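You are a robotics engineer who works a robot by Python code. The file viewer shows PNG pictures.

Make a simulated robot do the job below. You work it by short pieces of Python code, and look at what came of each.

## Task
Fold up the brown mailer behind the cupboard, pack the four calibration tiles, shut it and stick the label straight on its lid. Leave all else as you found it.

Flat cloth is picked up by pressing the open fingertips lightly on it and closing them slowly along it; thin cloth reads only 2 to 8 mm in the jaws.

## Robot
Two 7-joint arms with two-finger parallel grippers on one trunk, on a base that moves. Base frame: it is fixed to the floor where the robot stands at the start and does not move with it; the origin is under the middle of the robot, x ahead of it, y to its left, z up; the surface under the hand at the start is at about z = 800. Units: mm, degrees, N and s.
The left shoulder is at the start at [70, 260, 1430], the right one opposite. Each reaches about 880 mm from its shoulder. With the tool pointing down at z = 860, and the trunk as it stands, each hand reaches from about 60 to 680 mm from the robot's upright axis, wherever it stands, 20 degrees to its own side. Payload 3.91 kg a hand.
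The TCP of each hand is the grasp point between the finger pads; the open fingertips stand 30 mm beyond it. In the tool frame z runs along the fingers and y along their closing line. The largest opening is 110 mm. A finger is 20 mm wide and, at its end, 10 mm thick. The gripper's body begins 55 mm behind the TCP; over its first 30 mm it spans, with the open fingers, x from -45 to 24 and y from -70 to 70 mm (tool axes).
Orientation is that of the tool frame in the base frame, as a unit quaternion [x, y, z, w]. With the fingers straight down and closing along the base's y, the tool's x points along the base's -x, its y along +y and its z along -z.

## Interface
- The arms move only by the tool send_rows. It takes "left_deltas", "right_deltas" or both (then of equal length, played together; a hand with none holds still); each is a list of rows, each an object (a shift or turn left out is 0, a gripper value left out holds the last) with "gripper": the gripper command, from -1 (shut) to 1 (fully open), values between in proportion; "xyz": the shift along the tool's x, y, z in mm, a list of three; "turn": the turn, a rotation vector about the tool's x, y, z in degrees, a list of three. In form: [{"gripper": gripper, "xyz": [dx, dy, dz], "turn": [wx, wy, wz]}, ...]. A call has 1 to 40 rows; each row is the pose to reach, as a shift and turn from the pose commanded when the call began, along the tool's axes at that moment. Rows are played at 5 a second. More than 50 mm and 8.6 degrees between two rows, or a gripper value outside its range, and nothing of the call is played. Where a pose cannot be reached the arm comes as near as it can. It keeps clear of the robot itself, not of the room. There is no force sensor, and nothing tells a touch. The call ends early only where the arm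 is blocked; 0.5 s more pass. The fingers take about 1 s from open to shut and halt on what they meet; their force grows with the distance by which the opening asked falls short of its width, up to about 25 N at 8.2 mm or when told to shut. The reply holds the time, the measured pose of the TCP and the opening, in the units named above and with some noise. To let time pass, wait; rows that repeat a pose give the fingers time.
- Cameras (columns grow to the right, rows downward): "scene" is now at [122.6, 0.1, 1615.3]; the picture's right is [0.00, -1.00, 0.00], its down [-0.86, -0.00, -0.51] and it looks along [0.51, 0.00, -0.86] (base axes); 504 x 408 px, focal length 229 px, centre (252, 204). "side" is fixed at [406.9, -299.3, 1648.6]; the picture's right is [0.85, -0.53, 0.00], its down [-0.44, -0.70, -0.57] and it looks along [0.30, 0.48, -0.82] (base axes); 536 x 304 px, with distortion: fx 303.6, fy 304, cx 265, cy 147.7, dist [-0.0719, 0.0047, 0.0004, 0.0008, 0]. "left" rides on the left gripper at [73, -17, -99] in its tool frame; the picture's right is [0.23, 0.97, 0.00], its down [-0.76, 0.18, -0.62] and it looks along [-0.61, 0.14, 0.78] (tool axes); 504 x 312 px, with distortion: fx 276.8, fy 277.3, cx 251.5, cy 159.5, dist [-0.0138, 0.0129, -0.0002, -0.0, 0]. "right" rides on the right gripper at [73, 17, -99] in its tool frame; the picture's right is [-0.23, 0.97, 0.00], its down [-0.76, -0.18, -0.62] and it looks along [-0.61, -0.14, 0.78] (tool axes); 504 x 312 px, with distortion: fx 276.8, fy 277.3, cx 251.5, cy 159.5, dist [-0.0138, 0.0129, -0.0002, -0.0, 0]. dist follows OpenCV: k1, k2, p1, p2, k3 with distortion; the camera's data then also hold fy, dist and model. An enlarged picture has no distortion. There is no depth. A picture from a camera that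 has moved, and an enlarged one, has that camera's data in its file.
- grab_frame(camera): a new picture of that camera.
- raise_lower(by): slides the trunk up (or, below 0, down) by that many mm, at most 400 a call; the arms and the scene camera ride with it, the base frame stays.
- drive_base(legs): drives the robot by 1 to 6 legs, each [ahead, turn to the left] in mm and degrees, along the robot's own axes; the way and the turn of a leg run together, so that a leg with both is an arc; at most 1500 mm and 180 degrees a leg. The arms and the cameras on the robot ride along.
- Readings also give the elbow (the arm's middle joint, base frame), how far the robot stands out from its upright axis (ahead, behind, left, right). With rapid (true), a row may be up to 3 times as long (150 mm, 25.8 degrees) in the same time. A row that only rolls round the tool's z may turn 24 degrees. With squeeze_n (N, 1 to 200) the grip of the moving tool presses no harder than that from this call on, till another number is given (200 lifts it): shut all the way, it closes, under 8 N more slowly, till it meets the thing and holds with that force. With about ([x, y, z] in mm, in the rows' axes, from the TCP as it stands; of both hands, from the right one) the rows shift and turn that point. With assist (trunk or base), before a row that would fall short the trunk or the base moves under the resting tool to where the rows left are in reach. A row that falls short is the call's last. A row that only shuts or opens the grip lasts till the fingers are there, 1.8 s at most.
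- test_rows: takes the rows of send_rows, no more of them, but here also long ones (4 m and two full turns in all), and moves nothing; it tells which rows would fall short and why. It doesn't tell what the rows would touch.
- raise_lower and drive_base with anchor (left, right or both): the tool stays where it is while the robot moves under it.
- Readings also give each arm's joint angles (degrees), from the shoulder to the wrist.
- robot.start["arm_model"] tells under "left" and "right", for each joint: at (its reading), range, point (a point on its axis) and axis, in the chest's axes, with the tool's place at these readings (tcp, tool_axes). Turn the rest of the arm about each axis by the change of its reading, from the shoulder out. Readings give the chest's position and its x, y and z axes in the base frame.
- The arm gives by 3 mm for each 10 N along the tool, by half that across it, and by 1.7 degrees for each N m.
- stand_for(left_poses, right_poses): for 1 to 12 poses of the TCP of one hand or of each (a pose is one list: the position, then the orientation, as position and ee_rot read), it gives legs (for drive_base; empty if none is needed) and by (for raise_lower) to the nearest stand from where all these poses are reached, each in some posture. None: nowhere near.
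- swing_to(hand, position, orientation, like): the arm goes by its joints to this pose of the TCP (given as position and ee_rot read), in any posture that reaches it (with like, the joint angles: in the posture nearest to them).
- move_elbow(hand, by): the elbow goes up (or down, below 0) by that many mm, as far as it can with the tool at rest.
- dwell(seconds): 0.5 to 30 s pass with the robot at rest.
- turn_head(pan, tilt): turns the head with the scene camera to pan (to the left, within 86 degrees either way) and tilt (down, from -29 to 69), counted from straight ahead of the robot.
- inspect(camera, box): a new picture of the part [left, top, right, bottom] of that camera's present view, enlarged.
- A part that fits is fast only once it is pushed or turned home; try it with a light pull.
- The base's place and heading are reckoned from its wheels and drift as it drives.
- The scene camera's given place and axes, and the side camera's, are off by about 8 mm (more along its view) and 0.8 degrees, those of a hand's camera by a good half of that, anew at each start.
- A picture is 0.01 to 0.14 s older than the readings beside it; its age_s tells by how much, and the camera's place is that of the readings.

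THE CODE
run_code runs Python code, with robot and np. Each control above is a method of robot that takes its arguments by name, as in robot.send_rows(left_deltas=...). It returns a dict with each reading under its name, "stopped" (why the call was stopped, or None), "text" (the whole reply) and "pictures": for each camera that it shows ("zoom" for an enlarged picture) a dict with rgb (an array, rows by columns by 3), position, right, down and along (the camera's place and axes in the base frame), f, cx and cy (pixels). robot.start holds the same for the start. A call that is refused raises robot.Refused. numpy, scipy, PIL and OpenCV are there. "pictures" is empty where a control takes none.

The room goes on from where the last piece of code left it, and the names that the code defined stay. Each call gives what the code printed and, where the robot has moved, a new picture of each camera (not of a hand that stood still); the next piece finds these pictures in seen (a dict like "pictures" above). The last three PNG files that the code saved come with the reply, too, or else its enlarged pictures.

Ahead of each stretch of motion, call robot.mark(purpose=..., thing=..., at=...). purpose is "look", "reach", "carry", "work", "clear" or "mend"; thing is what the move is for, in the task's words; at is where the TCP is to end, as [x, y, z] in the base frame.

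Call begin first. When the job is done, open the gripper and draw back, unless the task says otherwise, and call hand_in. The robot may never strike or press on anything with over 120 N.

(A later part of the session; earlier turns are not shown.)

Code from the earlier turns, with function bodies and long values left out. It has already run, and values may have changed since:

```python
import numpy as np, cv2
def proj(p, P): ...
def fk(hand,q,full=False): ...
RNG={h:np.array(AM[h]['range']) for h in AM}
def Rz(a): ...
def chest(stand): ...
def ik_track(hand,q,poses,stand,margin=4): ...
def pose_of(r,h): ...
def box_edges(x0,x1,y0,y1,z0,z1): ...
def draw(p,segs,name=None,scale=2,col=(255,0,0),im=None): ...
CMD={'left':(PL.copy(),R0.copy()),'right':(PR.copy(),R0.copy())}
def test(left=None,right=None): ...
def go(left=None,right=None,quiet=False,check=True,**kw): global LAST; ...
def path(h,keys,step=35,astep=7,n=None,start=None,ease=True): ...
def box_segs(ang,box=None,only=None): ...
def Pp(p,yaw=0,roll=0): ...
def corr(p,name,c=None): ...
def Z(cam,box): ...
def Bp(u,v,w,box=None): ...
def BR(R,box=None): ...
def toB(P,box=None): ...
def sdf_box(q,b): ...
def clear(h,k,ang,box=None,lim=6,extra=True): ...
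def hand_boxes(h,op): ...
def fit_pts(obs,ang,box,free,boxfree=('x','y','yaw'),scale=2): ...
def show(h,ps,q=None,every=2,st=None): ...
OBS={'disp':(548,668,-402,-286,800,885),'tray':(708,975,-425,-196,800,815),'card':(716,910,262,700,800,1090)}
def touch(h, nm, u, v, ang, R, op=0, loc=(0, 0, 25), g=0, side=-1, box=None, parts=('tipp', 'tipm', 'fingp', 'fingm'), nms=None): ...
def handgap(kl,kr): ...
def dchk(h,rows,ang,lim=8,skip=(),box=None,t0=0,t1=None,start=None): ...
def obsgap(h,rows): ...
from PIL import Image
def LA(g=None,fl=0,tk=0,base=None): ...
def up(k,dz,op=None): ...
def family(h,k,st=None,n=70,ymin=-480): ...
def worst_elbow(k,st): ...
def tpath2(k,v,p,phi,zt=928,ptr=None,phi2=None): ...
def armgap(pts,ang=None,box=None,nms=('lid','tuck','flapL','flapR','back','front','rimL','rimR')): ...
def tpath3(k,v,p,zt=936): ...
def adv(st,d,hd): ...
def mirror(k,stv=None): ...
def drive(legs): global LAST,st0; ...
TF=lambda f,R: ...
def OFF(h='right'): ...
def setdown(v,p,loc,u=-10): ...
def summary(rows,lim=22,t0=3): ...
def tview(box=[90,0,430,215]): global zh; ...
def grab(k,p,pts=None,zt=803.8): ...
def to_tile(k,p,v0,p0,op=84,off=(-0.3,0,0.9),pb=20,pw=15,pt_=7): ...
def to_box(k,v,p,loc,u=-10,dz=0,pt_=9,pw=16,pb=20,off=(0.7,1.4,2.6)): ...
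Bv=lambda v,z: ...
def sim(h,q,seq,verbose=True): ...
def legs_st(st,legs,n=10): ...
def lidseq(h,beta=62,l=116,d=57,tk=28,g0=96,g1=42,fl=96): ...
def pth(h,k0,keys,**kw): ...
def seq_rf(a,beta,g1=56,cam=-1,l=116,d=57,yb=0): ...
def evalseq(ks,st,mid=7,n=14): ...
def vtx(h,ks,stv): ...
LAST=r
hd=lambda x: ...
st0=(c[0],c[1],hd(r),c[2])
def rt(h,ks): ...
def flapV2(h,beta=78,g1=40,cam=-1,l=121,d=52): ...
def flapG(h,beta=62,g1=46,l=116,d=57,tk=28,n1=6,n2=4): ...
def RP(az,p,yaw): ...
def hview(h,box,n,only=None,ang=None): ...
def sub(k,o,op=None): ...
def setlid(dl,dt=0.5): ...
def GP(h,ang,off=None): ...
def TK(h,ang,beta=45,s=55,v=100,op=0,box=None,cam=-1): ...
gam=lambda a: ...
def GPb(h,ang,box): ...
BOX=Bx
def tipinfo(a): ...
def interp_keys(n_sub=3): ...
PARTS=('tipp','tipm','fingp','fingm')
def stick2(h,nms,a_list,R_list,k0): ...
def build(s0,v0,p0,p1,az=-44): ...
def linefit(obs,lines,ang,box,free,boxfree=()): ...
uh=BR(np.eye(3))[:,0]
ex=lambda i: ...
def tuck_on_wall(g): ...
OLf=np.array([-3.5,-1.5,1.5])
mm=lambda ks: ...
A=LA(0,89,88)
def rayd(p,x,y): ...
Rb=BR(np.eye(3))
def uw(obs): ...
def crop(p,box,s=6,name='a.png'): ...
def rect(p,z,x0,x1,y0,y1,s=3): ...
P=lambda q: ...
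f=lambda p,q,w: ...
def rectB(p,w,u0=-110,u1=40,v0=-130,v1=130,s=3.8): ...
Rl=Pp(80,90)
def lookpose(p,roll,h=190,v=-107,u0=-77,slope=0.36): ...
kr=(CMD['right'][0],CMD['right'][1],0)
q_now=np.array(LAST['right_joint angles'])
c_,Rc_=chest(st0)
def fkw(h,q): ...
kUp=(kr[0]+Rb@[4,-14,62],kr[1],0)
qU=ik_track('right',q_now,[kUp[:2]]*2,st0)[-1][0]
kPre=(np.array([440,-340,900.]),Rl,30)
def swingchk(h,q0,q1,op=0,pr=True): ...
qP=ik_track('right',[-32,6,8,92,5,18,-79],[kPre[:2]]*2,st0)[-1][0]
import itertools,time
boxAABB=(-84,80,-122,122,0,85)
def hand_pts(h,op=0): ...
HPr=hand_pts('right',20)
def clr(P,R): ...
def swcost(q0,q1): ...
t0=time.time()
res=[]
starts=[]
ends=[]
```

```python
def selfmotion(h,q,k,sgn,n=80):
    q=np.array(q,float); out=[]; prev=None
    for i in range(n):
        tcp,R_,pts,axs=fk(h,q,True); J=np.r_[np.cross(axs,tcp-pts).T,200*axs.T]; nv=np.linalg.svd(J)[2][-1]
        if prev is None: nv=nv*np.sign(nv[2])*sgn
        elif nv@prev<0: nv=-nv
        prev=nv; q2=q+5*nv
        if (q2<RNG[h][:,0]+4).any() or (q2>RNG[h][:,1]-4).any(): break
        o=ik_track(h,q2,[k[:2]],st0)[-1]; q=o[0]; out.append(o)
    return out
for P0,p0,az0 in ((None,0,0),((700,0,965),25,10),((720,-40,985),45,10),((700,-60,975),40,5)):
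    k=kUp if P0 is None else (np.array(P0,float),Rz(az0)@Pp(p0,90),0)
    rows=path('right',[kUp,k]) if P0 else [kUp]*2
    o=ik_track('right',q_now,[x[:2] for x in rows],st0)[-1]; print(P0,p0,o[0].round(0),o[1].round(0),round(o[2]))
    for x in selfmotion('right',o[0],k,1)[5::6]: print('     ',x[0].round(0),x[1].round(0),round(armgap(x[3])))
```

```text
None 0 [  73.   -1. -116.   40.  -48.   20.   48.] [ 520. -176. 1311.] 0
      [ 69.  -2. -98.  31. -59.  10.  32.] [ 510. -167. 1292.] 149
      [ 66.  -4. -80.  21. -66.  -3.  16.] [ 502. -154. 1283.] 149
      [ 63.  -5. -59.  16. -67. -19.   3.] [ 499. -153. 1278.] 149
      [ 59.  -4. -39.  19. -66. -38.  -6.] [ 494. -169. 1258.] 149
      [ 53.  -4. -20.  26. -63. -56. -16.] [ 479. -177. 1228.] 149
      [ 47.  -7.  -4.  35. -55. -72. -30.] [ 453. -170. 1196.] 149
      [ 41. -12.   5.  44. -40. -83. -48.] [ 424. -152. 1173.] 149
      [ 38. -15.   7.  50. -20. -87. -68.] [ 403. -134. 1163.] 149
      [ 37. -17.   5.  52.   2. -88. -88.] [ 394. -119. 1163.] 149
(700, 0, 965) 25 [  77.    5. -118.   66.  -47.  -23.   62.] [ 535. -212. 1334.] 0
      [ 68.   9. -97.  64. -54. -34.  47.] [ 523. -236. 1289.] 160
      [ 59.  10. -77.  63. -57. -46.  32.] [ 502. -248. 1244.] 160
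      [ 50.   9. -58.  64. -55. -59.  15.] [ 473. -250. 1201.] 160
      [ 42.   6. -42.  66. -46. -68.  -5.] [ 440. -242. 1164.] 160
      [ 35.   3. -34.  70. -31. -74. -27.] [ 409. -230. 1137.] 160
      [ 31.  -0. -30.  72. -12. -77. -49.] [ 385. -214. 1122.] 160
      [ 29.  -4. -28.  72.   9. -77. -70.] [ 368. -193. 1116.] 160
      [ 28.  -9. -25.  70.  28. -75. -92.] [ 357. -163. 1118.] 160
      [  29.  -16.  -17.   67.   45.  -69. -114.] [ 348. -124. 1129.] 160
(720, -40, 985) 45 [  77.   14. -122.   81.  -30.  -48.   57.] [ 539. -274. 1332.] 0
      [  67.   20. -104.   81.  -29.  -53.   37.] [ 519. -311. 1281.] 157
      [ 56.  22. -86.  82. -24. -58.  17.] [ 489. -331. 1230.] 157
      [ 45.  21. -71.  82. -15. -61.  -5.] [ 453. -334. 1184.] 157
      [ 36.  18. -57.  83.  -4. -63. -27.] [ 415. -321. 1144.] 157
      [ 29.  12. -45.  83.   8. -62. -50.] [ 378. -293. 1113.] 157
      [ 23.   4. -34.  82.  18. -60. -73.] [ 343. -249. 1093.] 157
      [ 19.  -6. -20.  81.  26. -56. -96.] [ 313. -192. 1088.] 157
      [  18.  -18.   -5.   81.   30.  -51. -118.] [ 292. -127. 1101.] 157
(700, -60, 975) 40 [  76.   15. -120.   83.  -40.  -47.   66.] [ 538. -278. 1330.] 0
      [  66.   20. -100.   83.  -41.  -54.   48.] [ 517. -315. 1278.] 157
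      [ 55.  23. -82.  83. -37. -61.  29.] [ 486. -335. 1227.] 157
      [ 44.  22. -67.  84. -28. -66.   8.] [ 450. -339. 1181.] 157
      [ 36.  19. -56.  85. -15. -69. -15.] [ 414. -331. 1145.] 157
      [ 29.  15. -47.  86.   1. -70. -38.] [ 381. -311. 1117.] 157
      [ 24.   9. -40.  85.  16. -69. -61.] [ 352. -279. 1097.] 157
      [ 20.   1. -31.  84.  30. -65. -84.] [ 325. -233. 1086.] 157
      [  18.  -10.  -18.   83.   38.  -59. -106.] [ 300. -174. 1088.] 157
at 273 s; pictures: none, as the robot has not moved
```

```python
kUp=(kr[0]+Rb@[5,-12,45],kr[1],0)
kE=(np.array([690,-60,950.]),Rz(10)@Pp(45,90),14)
rr=path('right',[kUp,kE],step=30,astep=7)
o=ik_track('right',q_now,[x[:2] for x in rr],st0)[-1]; print(len(rr),o[0].round(0),o[1].round(0),worst_elbow(kE,st0))
for x in selfmotion('right',o[0],kE,1)[5::6]: print('     ',x[0].round(0),x[1].round(0),round(armgap(x[3])))
A=LA(2.6,89,92)
dchk('right',rr,A,lim=25,t0=1)
# left: off the lid to the start of the tap
Rtap=RP(-62,46,-90)
def tip_at(u,v,w,R): # closed hand whose foremost point towards -v is at (u,v,w)
    V=np.array([[x,y,30] for x in(-10,10) for y in(-10,10)])@R.T; i=np.argmin(V@Rb[:,1]); return (Bp(u,v,w)-V[i],R,0)
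kHit=tip_at(-6,121.5,28,Rtap); vh=Rb[:,1]
kS=(kHit[0]+62*vh,Rtap,0)
kc=(CMD['left'][0],CMD['left'][1],0); bc=toB(kc[0]); bs=toB(kS[0]); print(bc,bs)
rl=path('left',[(Bp(bc[0],bc[1]+3,bc[2]+28),kc[1],0),(Bp(-45,120,132),RP(-52,46,-90),0),(Bp(bs[0],bs[1]-8,95),Rtap,0),sub(kS,OLf)],step=38,astep=7)
print(len(rl)); dchk('left',mm(rl),A,lim=25,t0=2); print(obsgap('left',rl),clear('left',kHit,A,lim=25))
print(test(rl,rr)[:200]); q=show('left',rl,every=3)
```

```text
11 [  73.   16. -125.   84.  -24.  -52.   54.] [ 532. -289. 1309.] -357
      [  63.   22. -108.   84.  -20.  -56.   34.] [ 507. -329. 1262.] 126
      [ 52.  25. -91.  85. -14. -59.  13.] [ 473. -351. 1215.] 126
      [ 42.  24. -75.  85.  -5. -60.  -9.] [ 434. -356. 1170.] 126
      [ 32.  21. -61.  85.   4. -60. -31.] [ 392. -342. 1130.] 126
      [ 23.  14. -47.  85.  13. -59. -53.] [ 348. -311. 1098.] 126
      [ 17.   5. -32.  84.  20. -56. -76.] [ 308. -263. 1077.] 126
      [ 13.  -7. -17.  84.  24. -52. -98.] [ 274. -199. 1073.] 126
right closest (mm,row,lag): {'tipp/back': (3.0, 1.0, 0.18), 'fingp/back': (13.0, 1.0, 0.18), 'tipm/back': (13.0, 1.0, 0.18), 'tipp/lid': (3.0, 1.0, 0.18), 'fingp/lid': (13.0, 1.0, 0.18), 'tipm/lid': (13.0, 1.0, 0.18), 'fingm/back': (19.0, 1.0, 0.18), 'fingm/lid': (19.0, 1.0, 0.18)}
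[-54.79866812 -18.78120033  94.92803719] [-10.56303499 213.38236534  41.64635311]
11
left closest (mm,row,lag): {'tipm/lid': (11.0, 2.0, 0.18), 'tipm/table': (15.0, 11.0, 0), 'tipp/table': (22.0, 11.0, 0), 'tipp/lid': (19.0, 2.0, 0.18), 'tipm/tuck': (22.0, 2.0, 0.18), 'tipm/flapL': (22.0, 6.75, 0.18), 'tipm/outL': (23.0, 7.0, 0.18), 'tipm/rimL': (23.0, 7.0, 0.18), 'tipm/inL': (24.0, 7.0, 0.18)}
{'disp': (332, 'tipp'), 'tray': (307, 'tipp'), 'card': (162, 'cam'), 'label': (352, 'tipp')} ['tipp/base 22', 'tipm/base 19', 'tipp/fearL 4', 'fingp/fearL 18', 'tipm/fearL 10', 'tipp/bearL 8', 'fingp/bearL 25', 'tipm/bearL 15', 'tipp/flapL 10', 'tipm/flapL 16', 'tipp/outL 1', 'fingp/outL 15', 'tipm/outL 7', 'fingm/outL 24', 'tipp/inL 7', 'fingp/inL 21', 'tipm/inL 13', 'tipp/table 22', 'tipm/table 15']
every row is in reach
   3 [512.  98. 930.] [  52.   28. -110.  100.    4.  -40.  -19.] elb [ 321.  437. 1211.] err 0
   6 [500. 213. 932.] [  56.   43. -113.  101.    4.  -21.  -24.] elb [ 278.  516. 1257.] err 0
   9 [515. 294. 891.] [  57.   44. -116.   83.    3.    4.  -29.] elb [ 271.  523. 1261.] err 0
   11 [517. 301. 841.] [  51.   39. -115.   71.    7.   10.  -29.] elb [ 274.  497. 1227.] err 0
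at 273 s; pictures: scene, side
```

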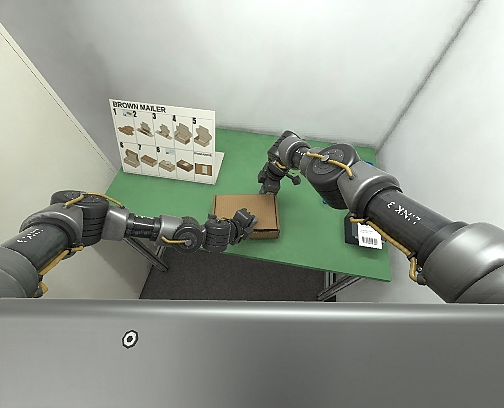

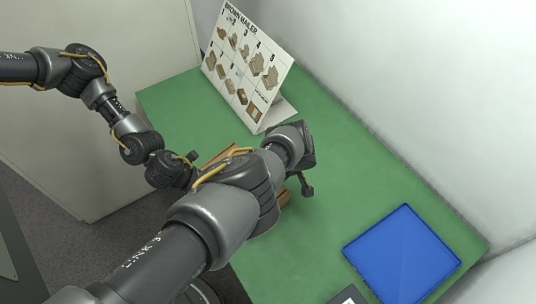

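```python
robot.mark(purpose='mend',thing="the mailer: settle the tiles so that the lid shuts flush",at=[float(x) for x in kS[0]])
go(left=rl,right=rr)
zc2=Z('side',[195,135,255,180]); Image.fromarray(draw(zc2,[])).save('c.png')
zs2=Z('scene',[195,180,295,255]); Image.fromarray(draw(zs2,box_segs(A,BOX,only=['lid','front','rimL','rimR']))).save('a.png')
zb=Z('left',[60,0,440,230]); Image.fromarray(draw(zb,[])).save('b.png')
```

```text
left at [511.  298.9 841.2] off cmd [-5.8 -2.3  0.1] rot off [-0.3 -0.7 -0. ] open 0.2 q [  51.   40. -115.   72.    8.    9.  -30.] elbow [ 268.  498. 1224.]
right at [692.2 -61.  954.6] off cmd [ 2.2 -1.   4.6] rot off [-0.  -0.   0.1] open 14.3 q [  74.   17. -124.   84.  -25.  -52.   54.] elbow [ 533. -292. 1311.]
t 275.3 stopped None chest [58.9, -26.7, 1430.8]
at 275 s; pictures: scene, right, left, side, c.png, a.png, b.png
```

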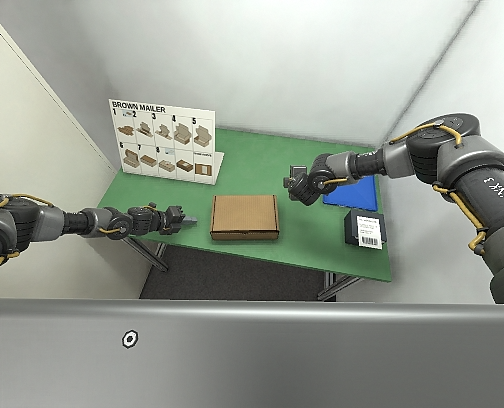

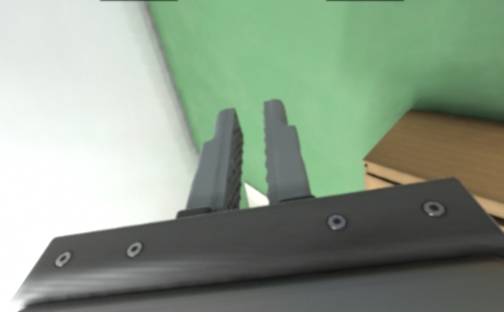

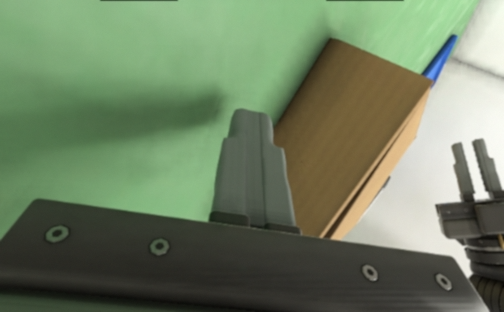

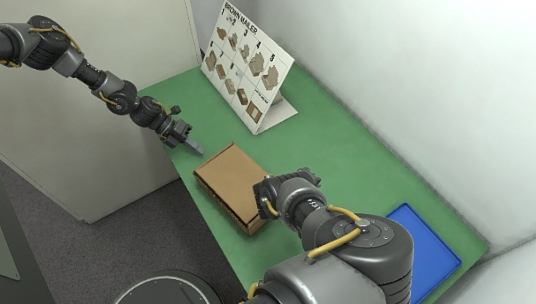

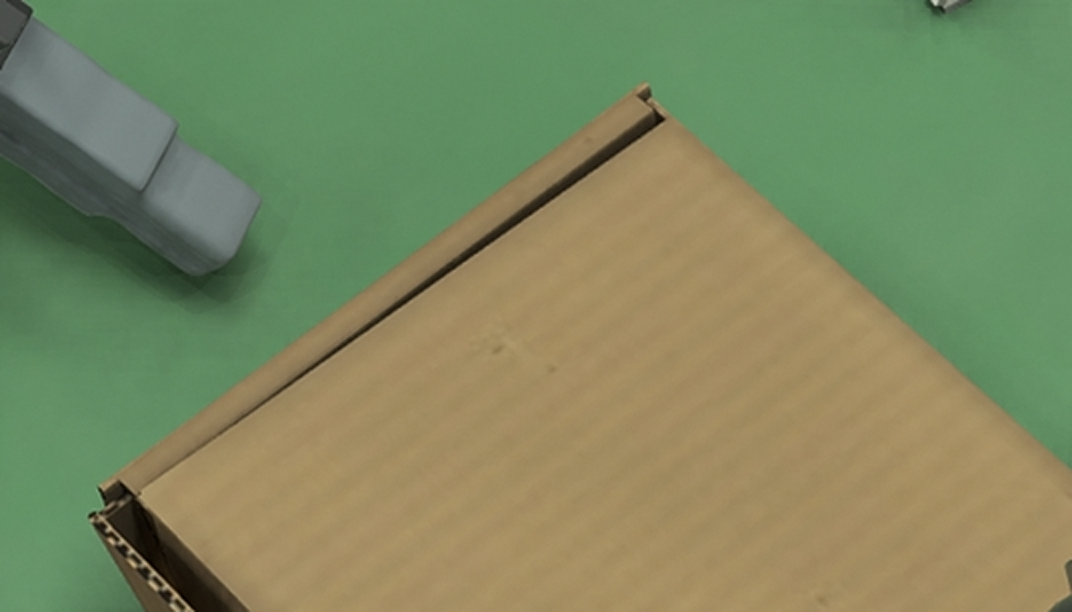

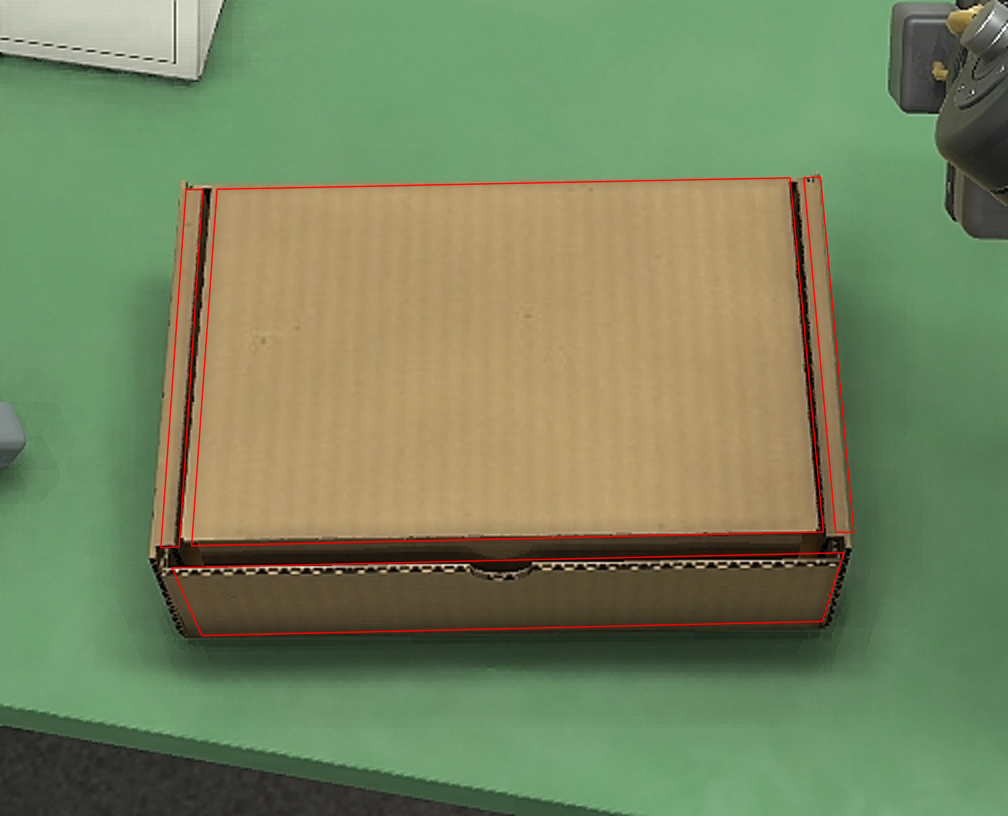

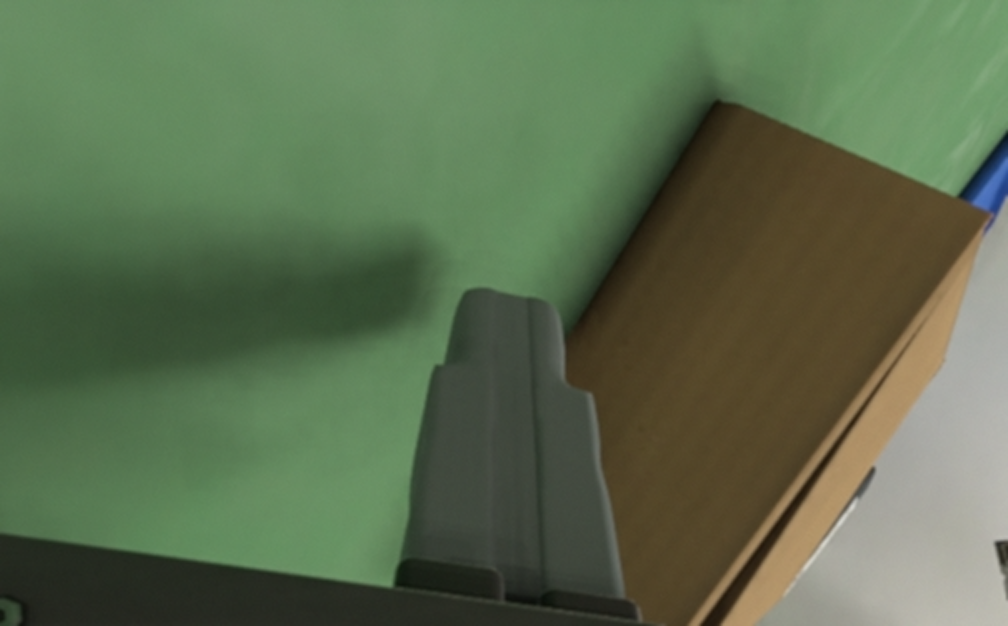

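```python
zc2b=Z('side',[205,138,245,168]); Image.fromarray(draw(zc2b,[])).save('c.png')
zfl=Z('side',[188,160,218,184]); Image.fromarray(draw(zfl,[])).save('b.png')
zfr=Z('side',[228,205,268,240]); Image.fromarray(draw(zfr,[])).save('a.png')
def slope_lines(p,l1,l2,v1,v2):
    # height of two edges (given as pixel pairs) that lie in the planes v=v1, v=v2
    out=[]
    for l,v in ((l1,v1),(l2,v2)):
        r=[]
        for q in l:
            o,d=rayd(p,*q); o=toB(o); d=Rb.T@d; X=o+d*(v-o[1])/d[1]; r.append(X[[0,2]])
        out.append(np.degrees(np.arctan2(r[1][1]-r[0][1],r[0][0]-r[1][0]))); print(np.round(r,1).tolist())
    return round(out[1]-out[0],2)
print(slope_lines(zc2,[(636,90),(118,474)],[(662,121),(142,492)],122,110))
```

```text
[[74.7, 75.4], [-73.0, 78.4]]
[[72.4, 77.4], [-73.7, 86.1]]
2.3
at 275 s; pictures: c.png, b.png, a.png
```

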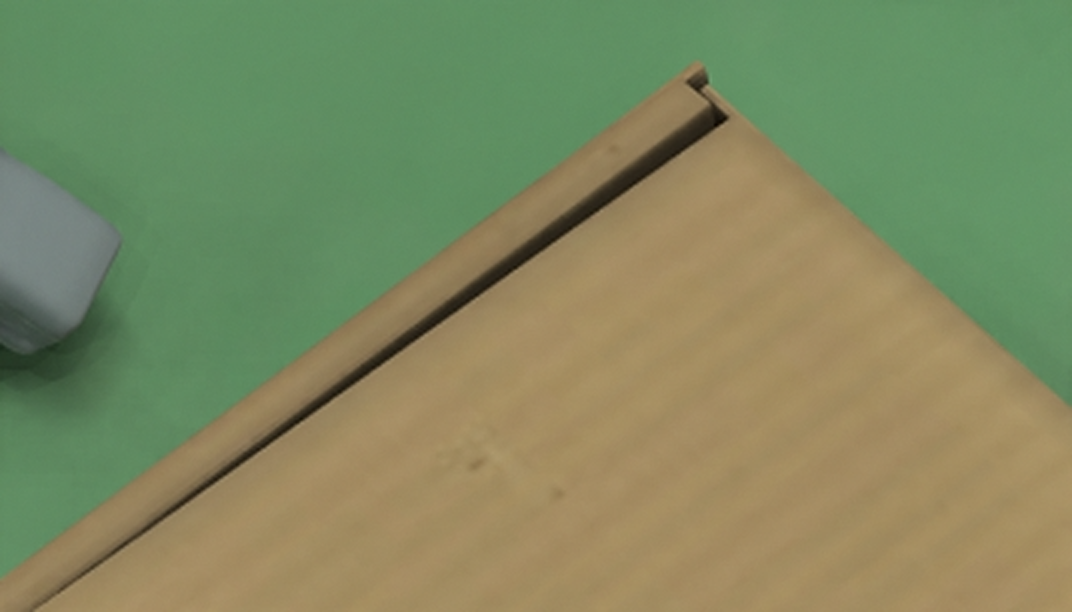

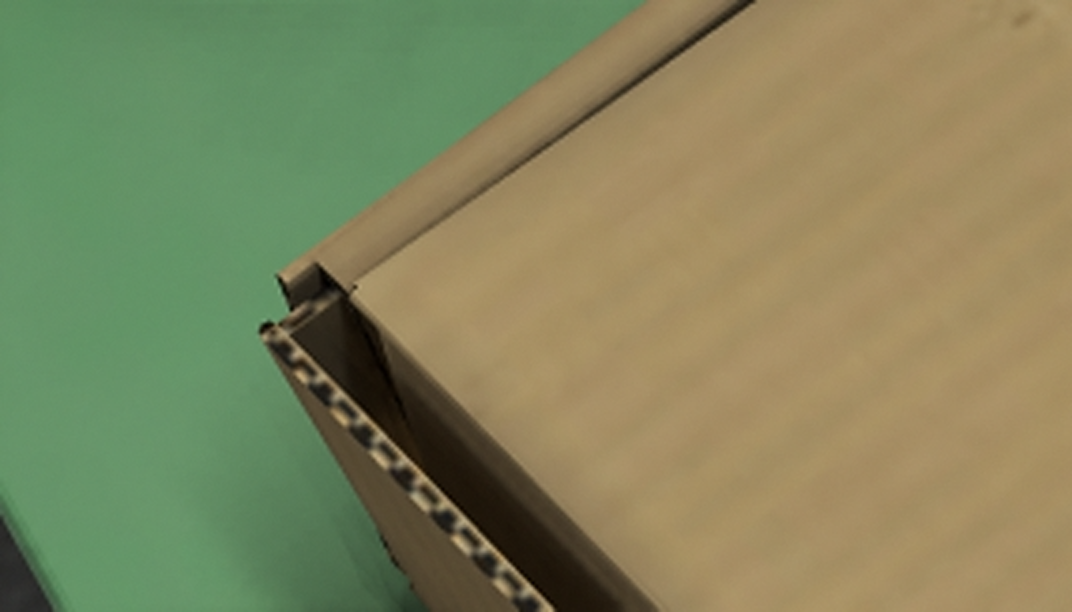

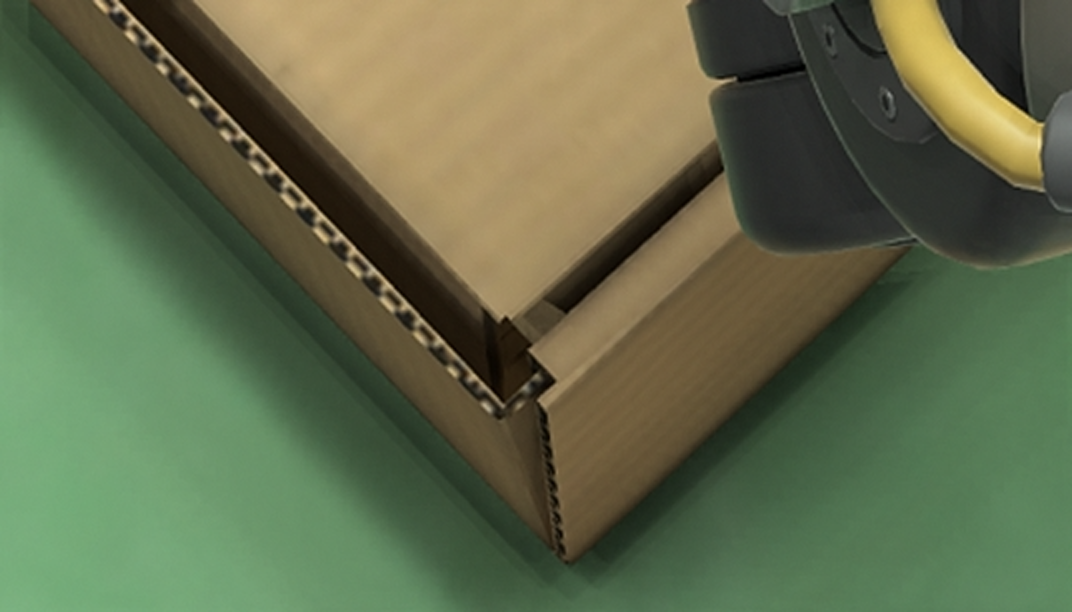

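```python
kl=(*pose_of(LAST,'left'),0); V=np.array([[x,y,30] for x in(-10,10) for y in(-10,10)])@kl[1].T+kl[0]
tb=np.array([toB(v) for v in V]); i=tb[:,1].argmin(); g0=tb[i,1]-123+1.5; print(tb[i].round(1),g0)
kc=(CMD['left'][0],CMD['left'][1],0)
ds=[g0-33,g0+3,g0+31]; print(np.diff([0]+ds))
rows=[(kc[0]-d*vh+2*uh,kc[1],0) for d in ds]
robot.mark(purpose='mend',thing="the mailer: tap its side to settle the tiles",at=[float(x) for x in rows[-1][0]])
go(left=rows)
zs2=Z('scene',[195,180,295,255]); Image.fromarray(draw(zs2,box_segs(A,BOX,only=['lid','front','rimL','rimR']))).save('a.png')
zc2=Z('side',[195,135,275,215]); Image.fromarray(draw(zc2,[])).save('c.png')
```

```text
[ -8.3 183.1  26.8] 61.59604106241528
[28.59604106 36.         28.        ]
left at [535.3 209.4 843.4] off cmd [-3.  -1.7  2.3] rot off [-0.1 -0.5  0. ] open 0.2 q [  52.   31. -115.   74.    6.   -0.  -28.] elbow [ 305.  457. 1208.]
right at [692.4 -60.9 954.5] off cmd [ 2.4 -0.9  4.5] rot off [-0.1  0.   0.2] open 14.3 q [  74.   17. -124.   85.  -25.  -52.   54.] elbow [ 533. -292. 1311.]
t 276.3 stopped None chest [59.2, -26.9, 1430.6]
at 276 s; pictures: scene, left, side, a.png, c.png
```

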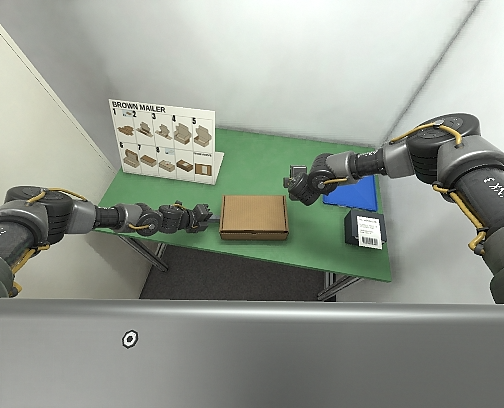

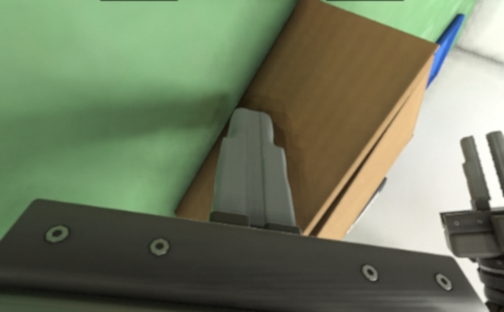

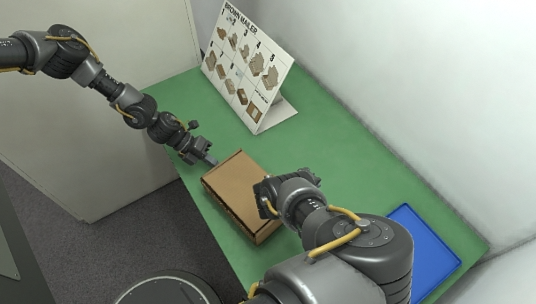

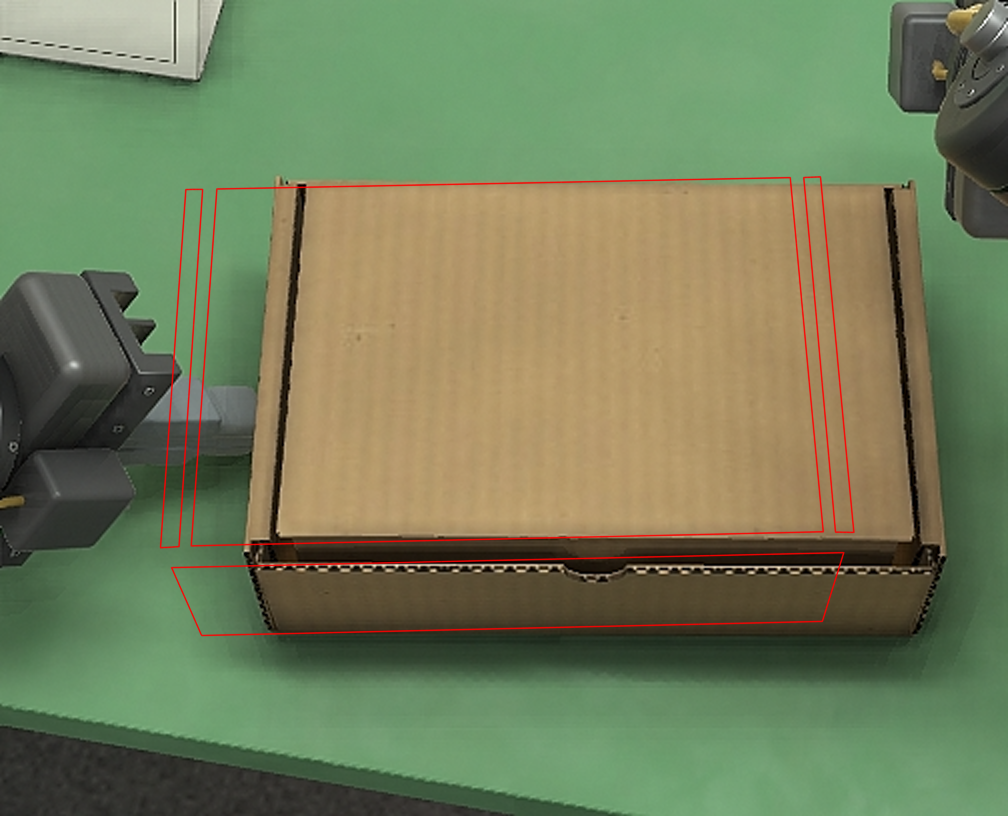

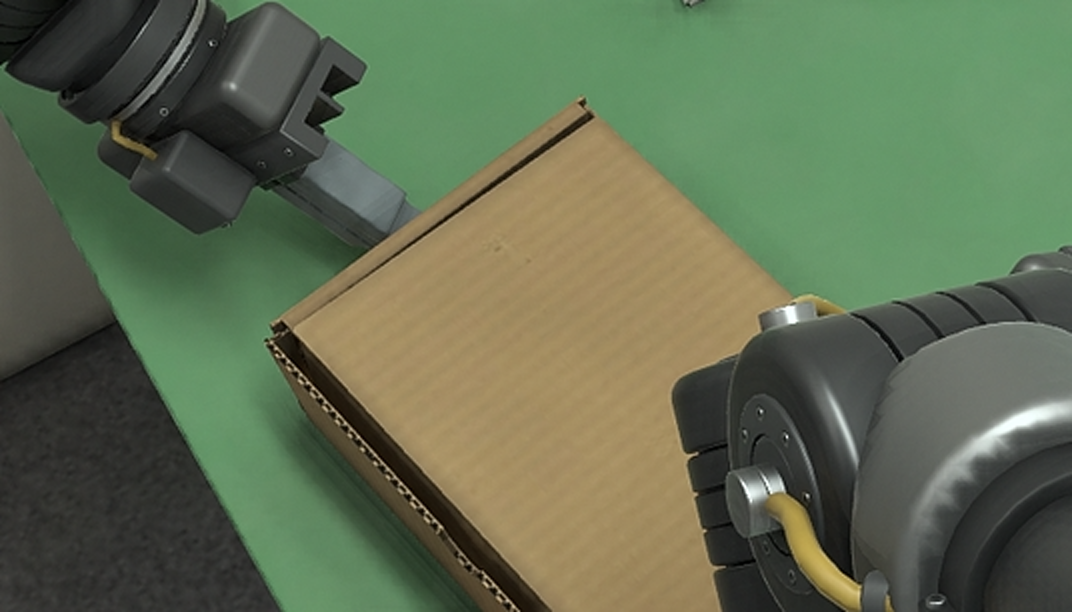

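```python
def refit(p,FL,BL,FR,BR_):
    obs=[(p,'outL',-77.7,196.3,*FL),(p,'outL',77.7,196.3,*BL),(p,'outR',-77.7,-196.3,*FR),(p,'outR',77.7,-196.3,*BR_)]
    return fit_pts(obs,A,BOX,())[1]
BOX=refit(zs2,(250,556),(280,179),(941,559),(912,183)); Rb=BR(np.eye(3)); uh,vh=Rb[:,0],Rb[:,1]
Rp=RP(-48,44,-90)
kT=touch('left','lid',300.5-22,0,LA(2.6,89,92),Rp,parts=PARTS); print(toB(kT[0]).round(1))
kc=(CMD['left'][0],CMD['left'][1],0); bc=toB(kc[0]); bt=toB(kT[0]-OLf)
rl=path('left',[(Bp(bc[0],bc[1]+14,bc[2]+25),kc[1],0),(Bp(bc[0]-10,bc[1]+4,116),RP(-57,45,-90),0),(Bp(bt[0]+8,bt[1]+45,128),Rp,0),(Bp(bt[0],bt[1]+2,bt[2]+9),Rp,0)],step=32,astep=7)
print(len(rl)); dchk('left',mm(rl),A,lim=22,t0=1)
pr_=[up(sub(kT,OLf),-d) for d in (1,7,11)]
print(test(rl+pr_,None)[:80],handgap(kT,(*pose_of(LAST,'right'),14)))
```

```text
{'x': np.float64(571.6), 'y': np.float64(60.3), 'yaw': np.float64(10.5)} res [3. 2. 4. 1.]
[-64.2  12.9 109.1]
9
left closest (mm,row,lag): {'tipp/fearL': (13.0, 1.0, 0.18), 'tipp/bearL': (13.0, 1.0, 0.18), 'tipp/outL': (9.0, 1.0, 0.18), 'tipm/outL': (13.0, 4.75, 0.18), 'tipp/inL': (15.0, 1.0, 0.18), 'tipp/rimL': (12.0, 3.0, 0.18), 'tipm/rimL': (13.0, 4.75, 0.18), 'tipm/lid': (9.0, 9.0, 0), 'tipm/flapL': (14.0, 5.25, 0.18), 'tipm/inL': (15.0, 5.0, 0.18), 'tipm/tuck': (15.0, 9.0, 0), 'tipp/lid': (16.0, 9.0, 0), 'tipm/fearL': (18.0, 1.0, 0.18), 'tipm/bearL': (20.0, 1.0, 0.18), 'tipp/flapL': (19.0, 1.0, 0.18), 'tipm/table': (22.0, 1.0, 0.18)}
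every row is in reach (106, 'house', 'j6')
at 276 s; pictures: scene, side
```

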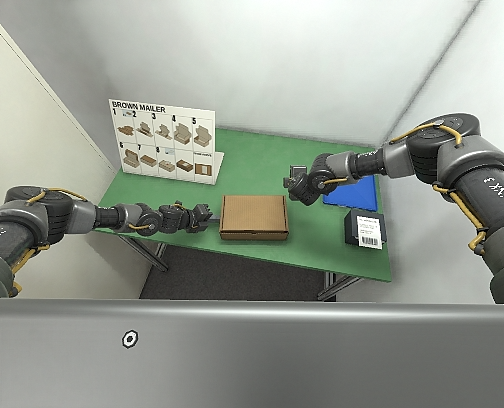

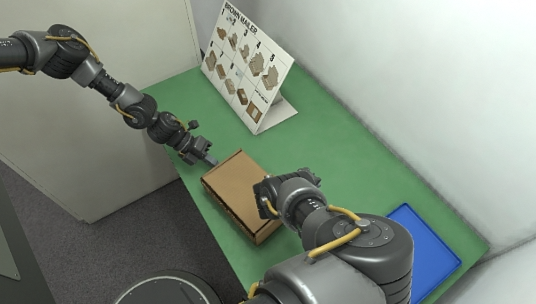

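```python
pr_=[up(sub(kT,OLf),-d) for d in (2,7,9.5)]
robot.mark(purpose='work',thing="shut the mailer: press the lid home",at=[float(x) for x in pr_[-1][0]])
go(left=rl+pr_)
zc2=Z('side',[205,145,255,190]); Image.fromarray(draw(zc2,[])).save('c.png')
za=Z('scene',[270,218,294,242]); Image.fromarray(draw(za,[])).save('a.png')
zb2=Z('left',[230,0,420,190]); Image.fromarray(draw(zb2,[])).save('b.png')
```

```text
left at [506.1  61.6 909.4] off cmd [-3.5 -1.2 10.3] rot off [-0.8 -1.2 -0.2] open 0.2 q [  51.   22. -111.   96.    4.  -39.  -19.] elbow [ 332.  406. 1194.]
right at [689.7 -60.4 955.7] off cmd [-0.3 -0.4  5.7] rot off [-0.2  0.1  0.1] open 14.3 q [  74.   17. -124.   85.  -25.  -52.   54.] elbow [ 533. -292. 1311.]
t 279.2 stopped None chest [57.4, -25.7, 1429.7]
at 279 s; pictures: scene, left, side, c.png, a.png, b.png
```

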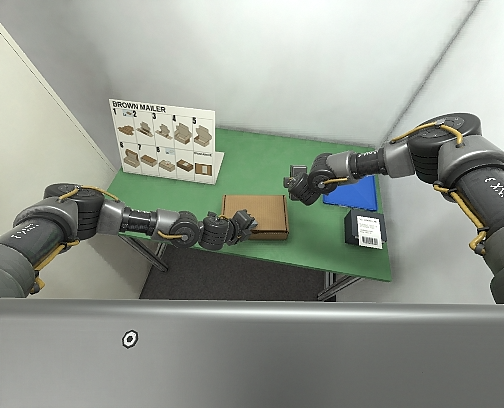

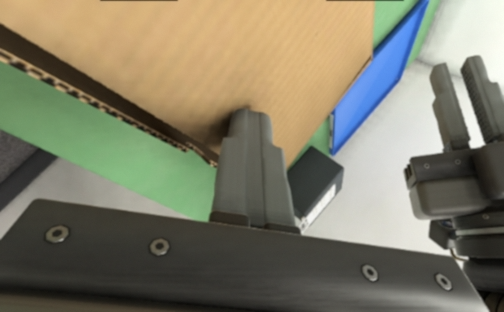

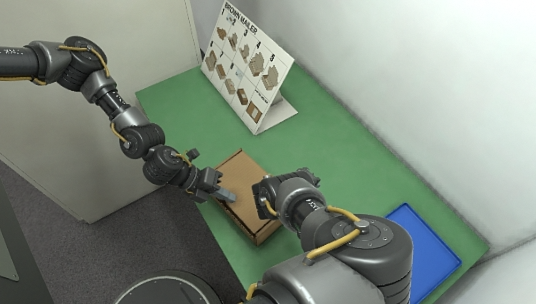

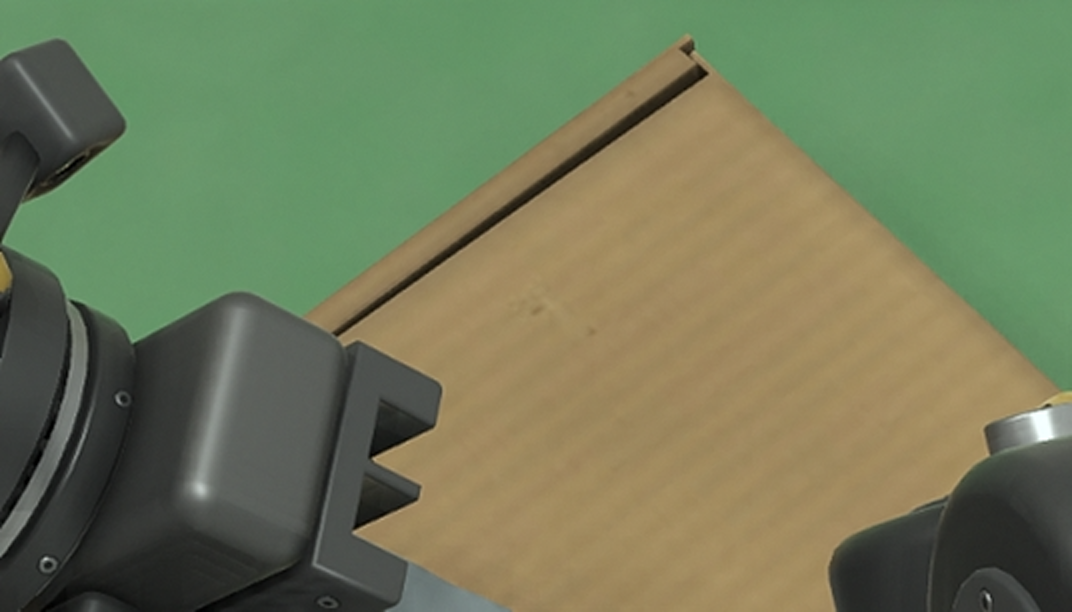

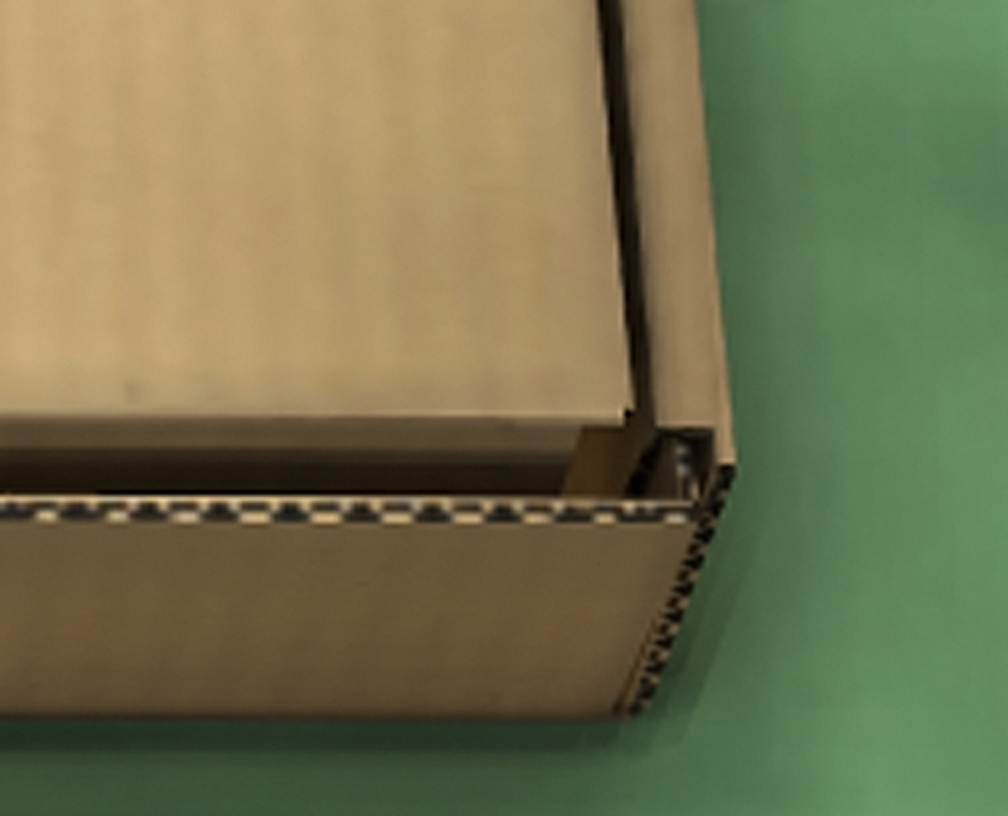

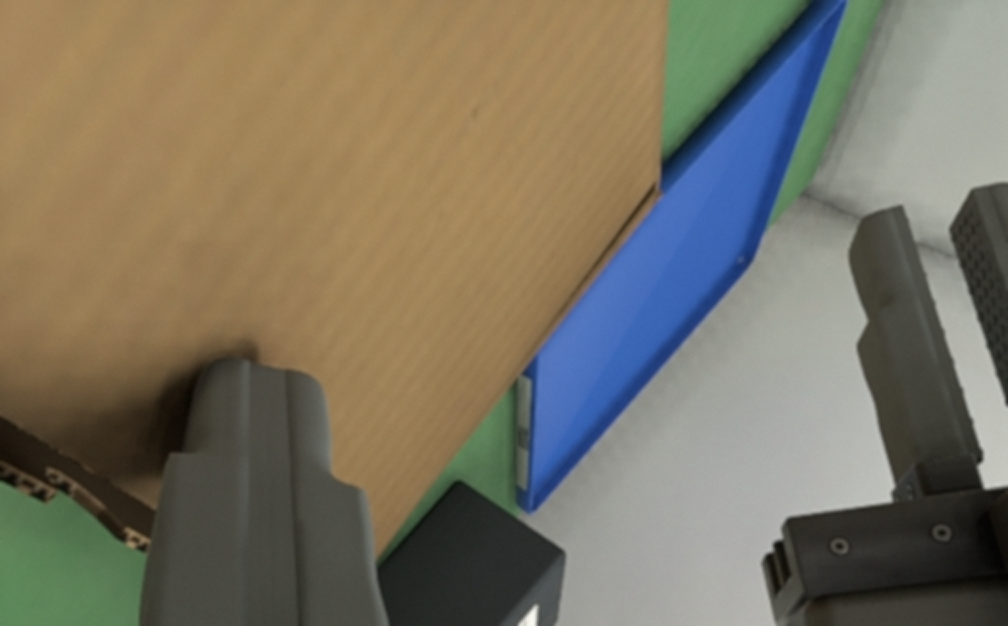

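```python
def peep(az,p,roll,h,v=-109,u0=-77,slope=0.42,yaw=90,op=30):
    R=BR(Rz(az)@Pp(p,yaw,roll)); C=Bp(u0-slope*h,v,77+h); P=C-R@np.array([73,17,-99.])
    d=R.T@(Bp(u0,np.sign(v)*107.5,77)-C); d/=np.linalg.norm(d)
    xy=np.array([d@[-0.23,0.97,0],d@[-0.76,-0.18,-0.62]])/(d@[-0.61,-0.14,0.78])*277+[251,159]
    return (P,R,op),xy
qn=np.array(LAST['right_joint angles']); kE=(CMD['right'][0],CMD['right'][1],14)
qD=selfmotion('right',qn,kE,1)[41][0]; print(qD.round(0))
out=[]
for az in (0,-15,-30,-45):
  for p_ in (20,35,50):
    for ro in (0,-10,-20):
        k,xy=peep(az,p_,ro,170)
        if not(30<xy[0]<480 and 14<xy[1]<150): continue
        rows=path('right',[k]); 
        a=ik_track('right',qn,[x[:2] for x in rows],st0)[-1]; b=ik_track('right',qD,[x[:2] for x in rows],st0)[-1]
        print(az,p_,ro,toB(k[0]).round(0),xy.round(0),len(rows),'up',a[0].round(0),round(a[2]),'| down',b[0].round(0),round(b[2]))
```

```text
[ 13.  -7. -17.  84.  24. -52. -98.]
0 20 -10 [-95. -54. 149.] [249.  14.] 8 up [  73.   -4. -120.   95.  -80.  -37.  109.] 0 | down [  40.    8. -100.   95.   78. -110.  -71.] 0
0 20 -20 [-92. -74. 142.] [261.  70.] 7 up [  75.  -12. -130.   89.  -80.  -27.  115.] 0 | down [  -0.  -19.  -33.   92.   80.  -46. -144.] 49
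0 35 -20 [-67. -74. 160.] [339.  52.] 6 up [  24.    6.  -54.   95.  -58. -110.   24.] 0 | down [   1.  -19.  -37.   93.   80.  -38. -137.] 21
0 50 -20 [-47. -74. 184.] [435.  30.] 6 up [  35.   10.  -74.   97.  -52. -111.   39.] 0 | down [   1.  -19.  -40.   93.   78.  -29. -129.] 0
-15 20 -10 [-82. -70. 149.] [260.  46.] 7 up [  75.   -6. -122.   91.  -78.  -29.  120.] 0 | down [  35.   10.  -86.   95.   56. -111.  -49.] 0
-15 20 -20 [-85. -90. 142.] [270.  98.] 7 up [  77.  -12. -131.   85.  -79.  -18.  123.] 0 | down [   2.  -19.  -29.   89.   80.  -45. -133.] 67
-15 35 -10 [-60. -76. 167.] [341.  27.] 6 up [  80.  -16. -137.   93.  -79.  -32.  138.] 0 | down [   2.  -19.  -35.   94.   80.  -42. -128.] 26
-15 35 -20 [-61. -97. 160.] [347.  82.] 6 up [  34.   12.  -77.   95.   -0. -111.   -1.] 3 | down [   2.  -19.  -33.   90.   80.  -35. -128.] 43
-15 50 -20 [ -42. -102.  184.] [441.  66.] 6 up [  45.   14.  -94.   96.    1. -111.   14.] 11 | down [   3.  -19.  -36.   89.   80.  -25. -121.] 22
-30 20 0 [-69. -71. 160.] [267.  17.] 7 up [  73.    1. -115.   94.  -79.  -35.  128.] 0 | down [  38.    9.  -89.   94.   75. -111.  -50.] 0
-30 20 -10 [-75. -88. 149.] [277.  72.] 8 up [  76.   -5. -124.   88.  -78.  -22.  131.] 0 | down [   4.  -19.  -27.   90.   80.  -52. -120.] 64
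-30 20 -20 [ -82. -107.  142.] [286. 122.] 9 up [  77.  -10. -130.   81.  -79.  -11.  131.] 0 | down [   3.  -19.  -25.   87.   80.  -45. -122.] 85
-30 35 -10 [ -54. -100.  167.] [355.  56.] 7 up [  29.   11.  -66.   97.  -10. -111.   11.] 0 | down [   3.  -19.  -31.   91.   80.  -39. -118.] 46
-30 35 -20 [ -60. -120.  160.] [362. 109.] 8 up [  30.   12.  -68.   93.   -3. -111.    7.] 23 | down [   3.  -19.  -28.   88.   80.  -33. -119.] 66
-30 50 -10 [ -38. -109.  189.] [453.  42.] 7 up [  42.   15.  -87.   97.   -3. -111.   22.] 13 | down [   3.  -19.  -34.   91.   80.  -26. -114.] 30
-30 50 -20 [ -43. -130.  184.] [457.  97.] 8 up [  41.   15.  -86.   93.    2. -111.   17.] 36 | down [   3.  -19.  -31.   88.   80.  -21. -115.] 50
-45 20 0 [-62. -93. 160.] [289.  39.] 9 up [  75.    0. -118.   91.  -79.  -29.  141.] 0 | down [   5.  -19.  -26.   92.   80.  -56. -108.] 56
-45 20 -10 [ -72. -108.  149.] [298.  92.] 10 up [  76.   -4. -123.   85.  -79.  -17.  141.] 0 | down [   5.  -19.  -23.   88.   80.  -52. -109.] 78
-45 20 -20 [ -84. -124.  142.] [307. 142.] 11 up [  76.   -8. -129.   78.  -80.   -5.  139.] 0 | down [   5.  -19.  -20.   85.   80.  -46. -111.] 102
-45 35 0 [ -47. -107.  176.] [372.  24.] 8 up [  25.   10.  -54.   98.  -27. -111.   29.] 0 | down [   4.  -19.  -29.   93.   80.  -41. -108.] 46
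-45 35 -10 [ -55. -125.  167.] [377.  80.] 9 up [  28.   12.  -63.   95.   -4. -111.   16.] 19 | down [   4.  -19.  -26.   90.   80.  -37. -109.] 67
-45 35 -20 [ -66. -142.  160.] [384. 131.] 11 up [  80.  -17. -142.   78.  -79.   -3.  152.] 0 | down [   4.  -19.  -22.   87.   80.  -32. -111.] 90
-45 50 -10 [ -42. -138.  189.] [477.  71.] 10 up [  38.   16.  -79.   95.   -3. -111.   26.] 38 | down [   3.  -19.  -29.   90.   80.  -23. -108.] 56
at 279 s; pictures: none, as the robot has not moved
```

```python
kc=(CMD['left'][0],CMD['left'][1],0); bc=toB(kc[0])
for args in ((-20,20,-8),(-25,22,-5),(-15,22,-12),(-30,18,-4)):
    k,xy=peep(*args,175,v=-110.5,slope=0.47,op=14)
    rr=path('right',[k],step=32,astep=7,n=10)
    print(args,toB(k[0]).round(0),xy.round(0),rt('right',rr),ik_track('right',qn,[x[:2] for x in rr],st0)[-1][:2])
rl=path('left',[(Bp(bc[0],bc[1]+4,bc[2]+30),kc[1],0),(Bp(-40,130,135),RP(-55,46,-90),0),(Bp(-14,215,110),RP(-62,46,-90),0)],step=36,astep=7); print(len(rl))
```

```text
(-20, 20, -8) [-89. -74. 156.] [254.  53.] ok (array([  75.70199198,   -4.69868911, -121.89275767,   94.14787133,  -79.13201892,  -29.02046676,  126.93310281]), array([ 516.43188277, -151.52818234, 1323.46385973]))
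(-25, 22, -5) [-82. -76. 161.] [267.  44.] ok (array([  76.10397445,   -3.99392447, -121.56637995,   95.01254468,  -79.45148602,  -30.92762678,  131.85423101]), array([ 518.63900725, -155.7304268 , 1325.97243329]))
(-15, 22, -12) [-90. -76. 155.] [262.  62.] ok (array([  76.49153329,   -8.14038057, -125.87339921,   93.17951344,  -79.81408917,  -27.92281472,  126.64700006]), array([ 509.97215432, -131.12722473, 1327.61266934]))
(-30, 18, -4) [-84. -78. 158.] [253.  53.] ok (array([  74.67716947,   -0.87585279, -117.53546184,   94.15642557,  -79.15007495,  -29.06099658,  131.09284995]), array([ 522.0043324 , -174.86938376, 1318.24063999]))
8
at 279 s; pictures: scene, side
```

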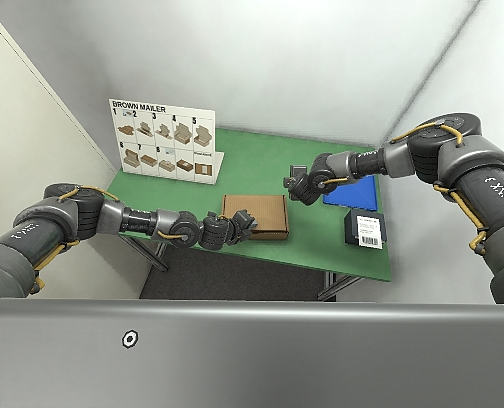

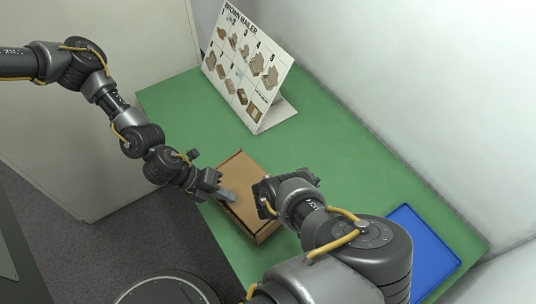

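```python
OR=np.array([1.0,-1.0,4.5])
kP,xy=peep(-20,20,-8,175,v=-110.5,slope=0.47,op=14)
rr=path('right',[sub(kP,OR)],step=32,astep=7,n=9)
rl=path('left',[(Bp(bc[0],bc[1]+4,bc[2]+30),kc[1],0),(Bp(-40,130,135),RP(-55,46,-90),0),(Bp(-14,215,110),RP(-62,46,-90),0)],step=36,astep=7,n=9)
print([handgap(a,b)[0] for a,b in zip(rl,rr)]); dchk('right',rr,A,lim=30)
assert min(handgap(a,b)[0] for a,b in zip(rl,rr))>50
robot.mark(purpose='look',thing="the mailer's corner: what holds the lid up",at=[float(x) for x in kP[0]])
go(left=rl,right=rr)
pr=corr(robot.grab_frame(camera='right')['pictures']['right'],'right'); c=proj(pr,Bp(-77,-107.5,77))[0]; print(c,toB(np.array(pr['position'])))
zr=Z('right',[int(c[0]-42),max(0,int(c[1]-26)),int(c[0]+42),max(0,int(c[1]-26))+52]); Image.fromarray(draw(zr,[])).save('a.png')
g_=(255*(draw(zr,[])/255.)**0.5).astype(np.uint8); Image.fromarray(g_).save('b.png')
```

```text
[88, 80, 90, 114, 143, 164, 186, 206, 224]
right closest (mm,row,lag): {}
left at [516.1 267.  911.1] off cmd [-2.6 -2.2  0.1] rot off [-0.3 -0.3 -0.1] open 0.2 q [  60.   44. -116.   88.    2.    0.  -29.] elbow [ 280.  521. 1269.]
right at [496.8 -29.7 956.5] off cmd [ 0.7 -2.3  3.9] rot off [-0.  -0.2  0.1] open 14.3 q [  74.   -3. -118.   94.  -83.  -32.  126.] elbow [ 514. -158. 1308.]
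t 281.6 stopped None chest [58.6, -26.2, 1429.1]
[254.89203823  55.85309792] [-159.43450106 -112.18385701  250.5       ]
at 282 s; pictures: scene, right, left, side, a.png, b.png
```

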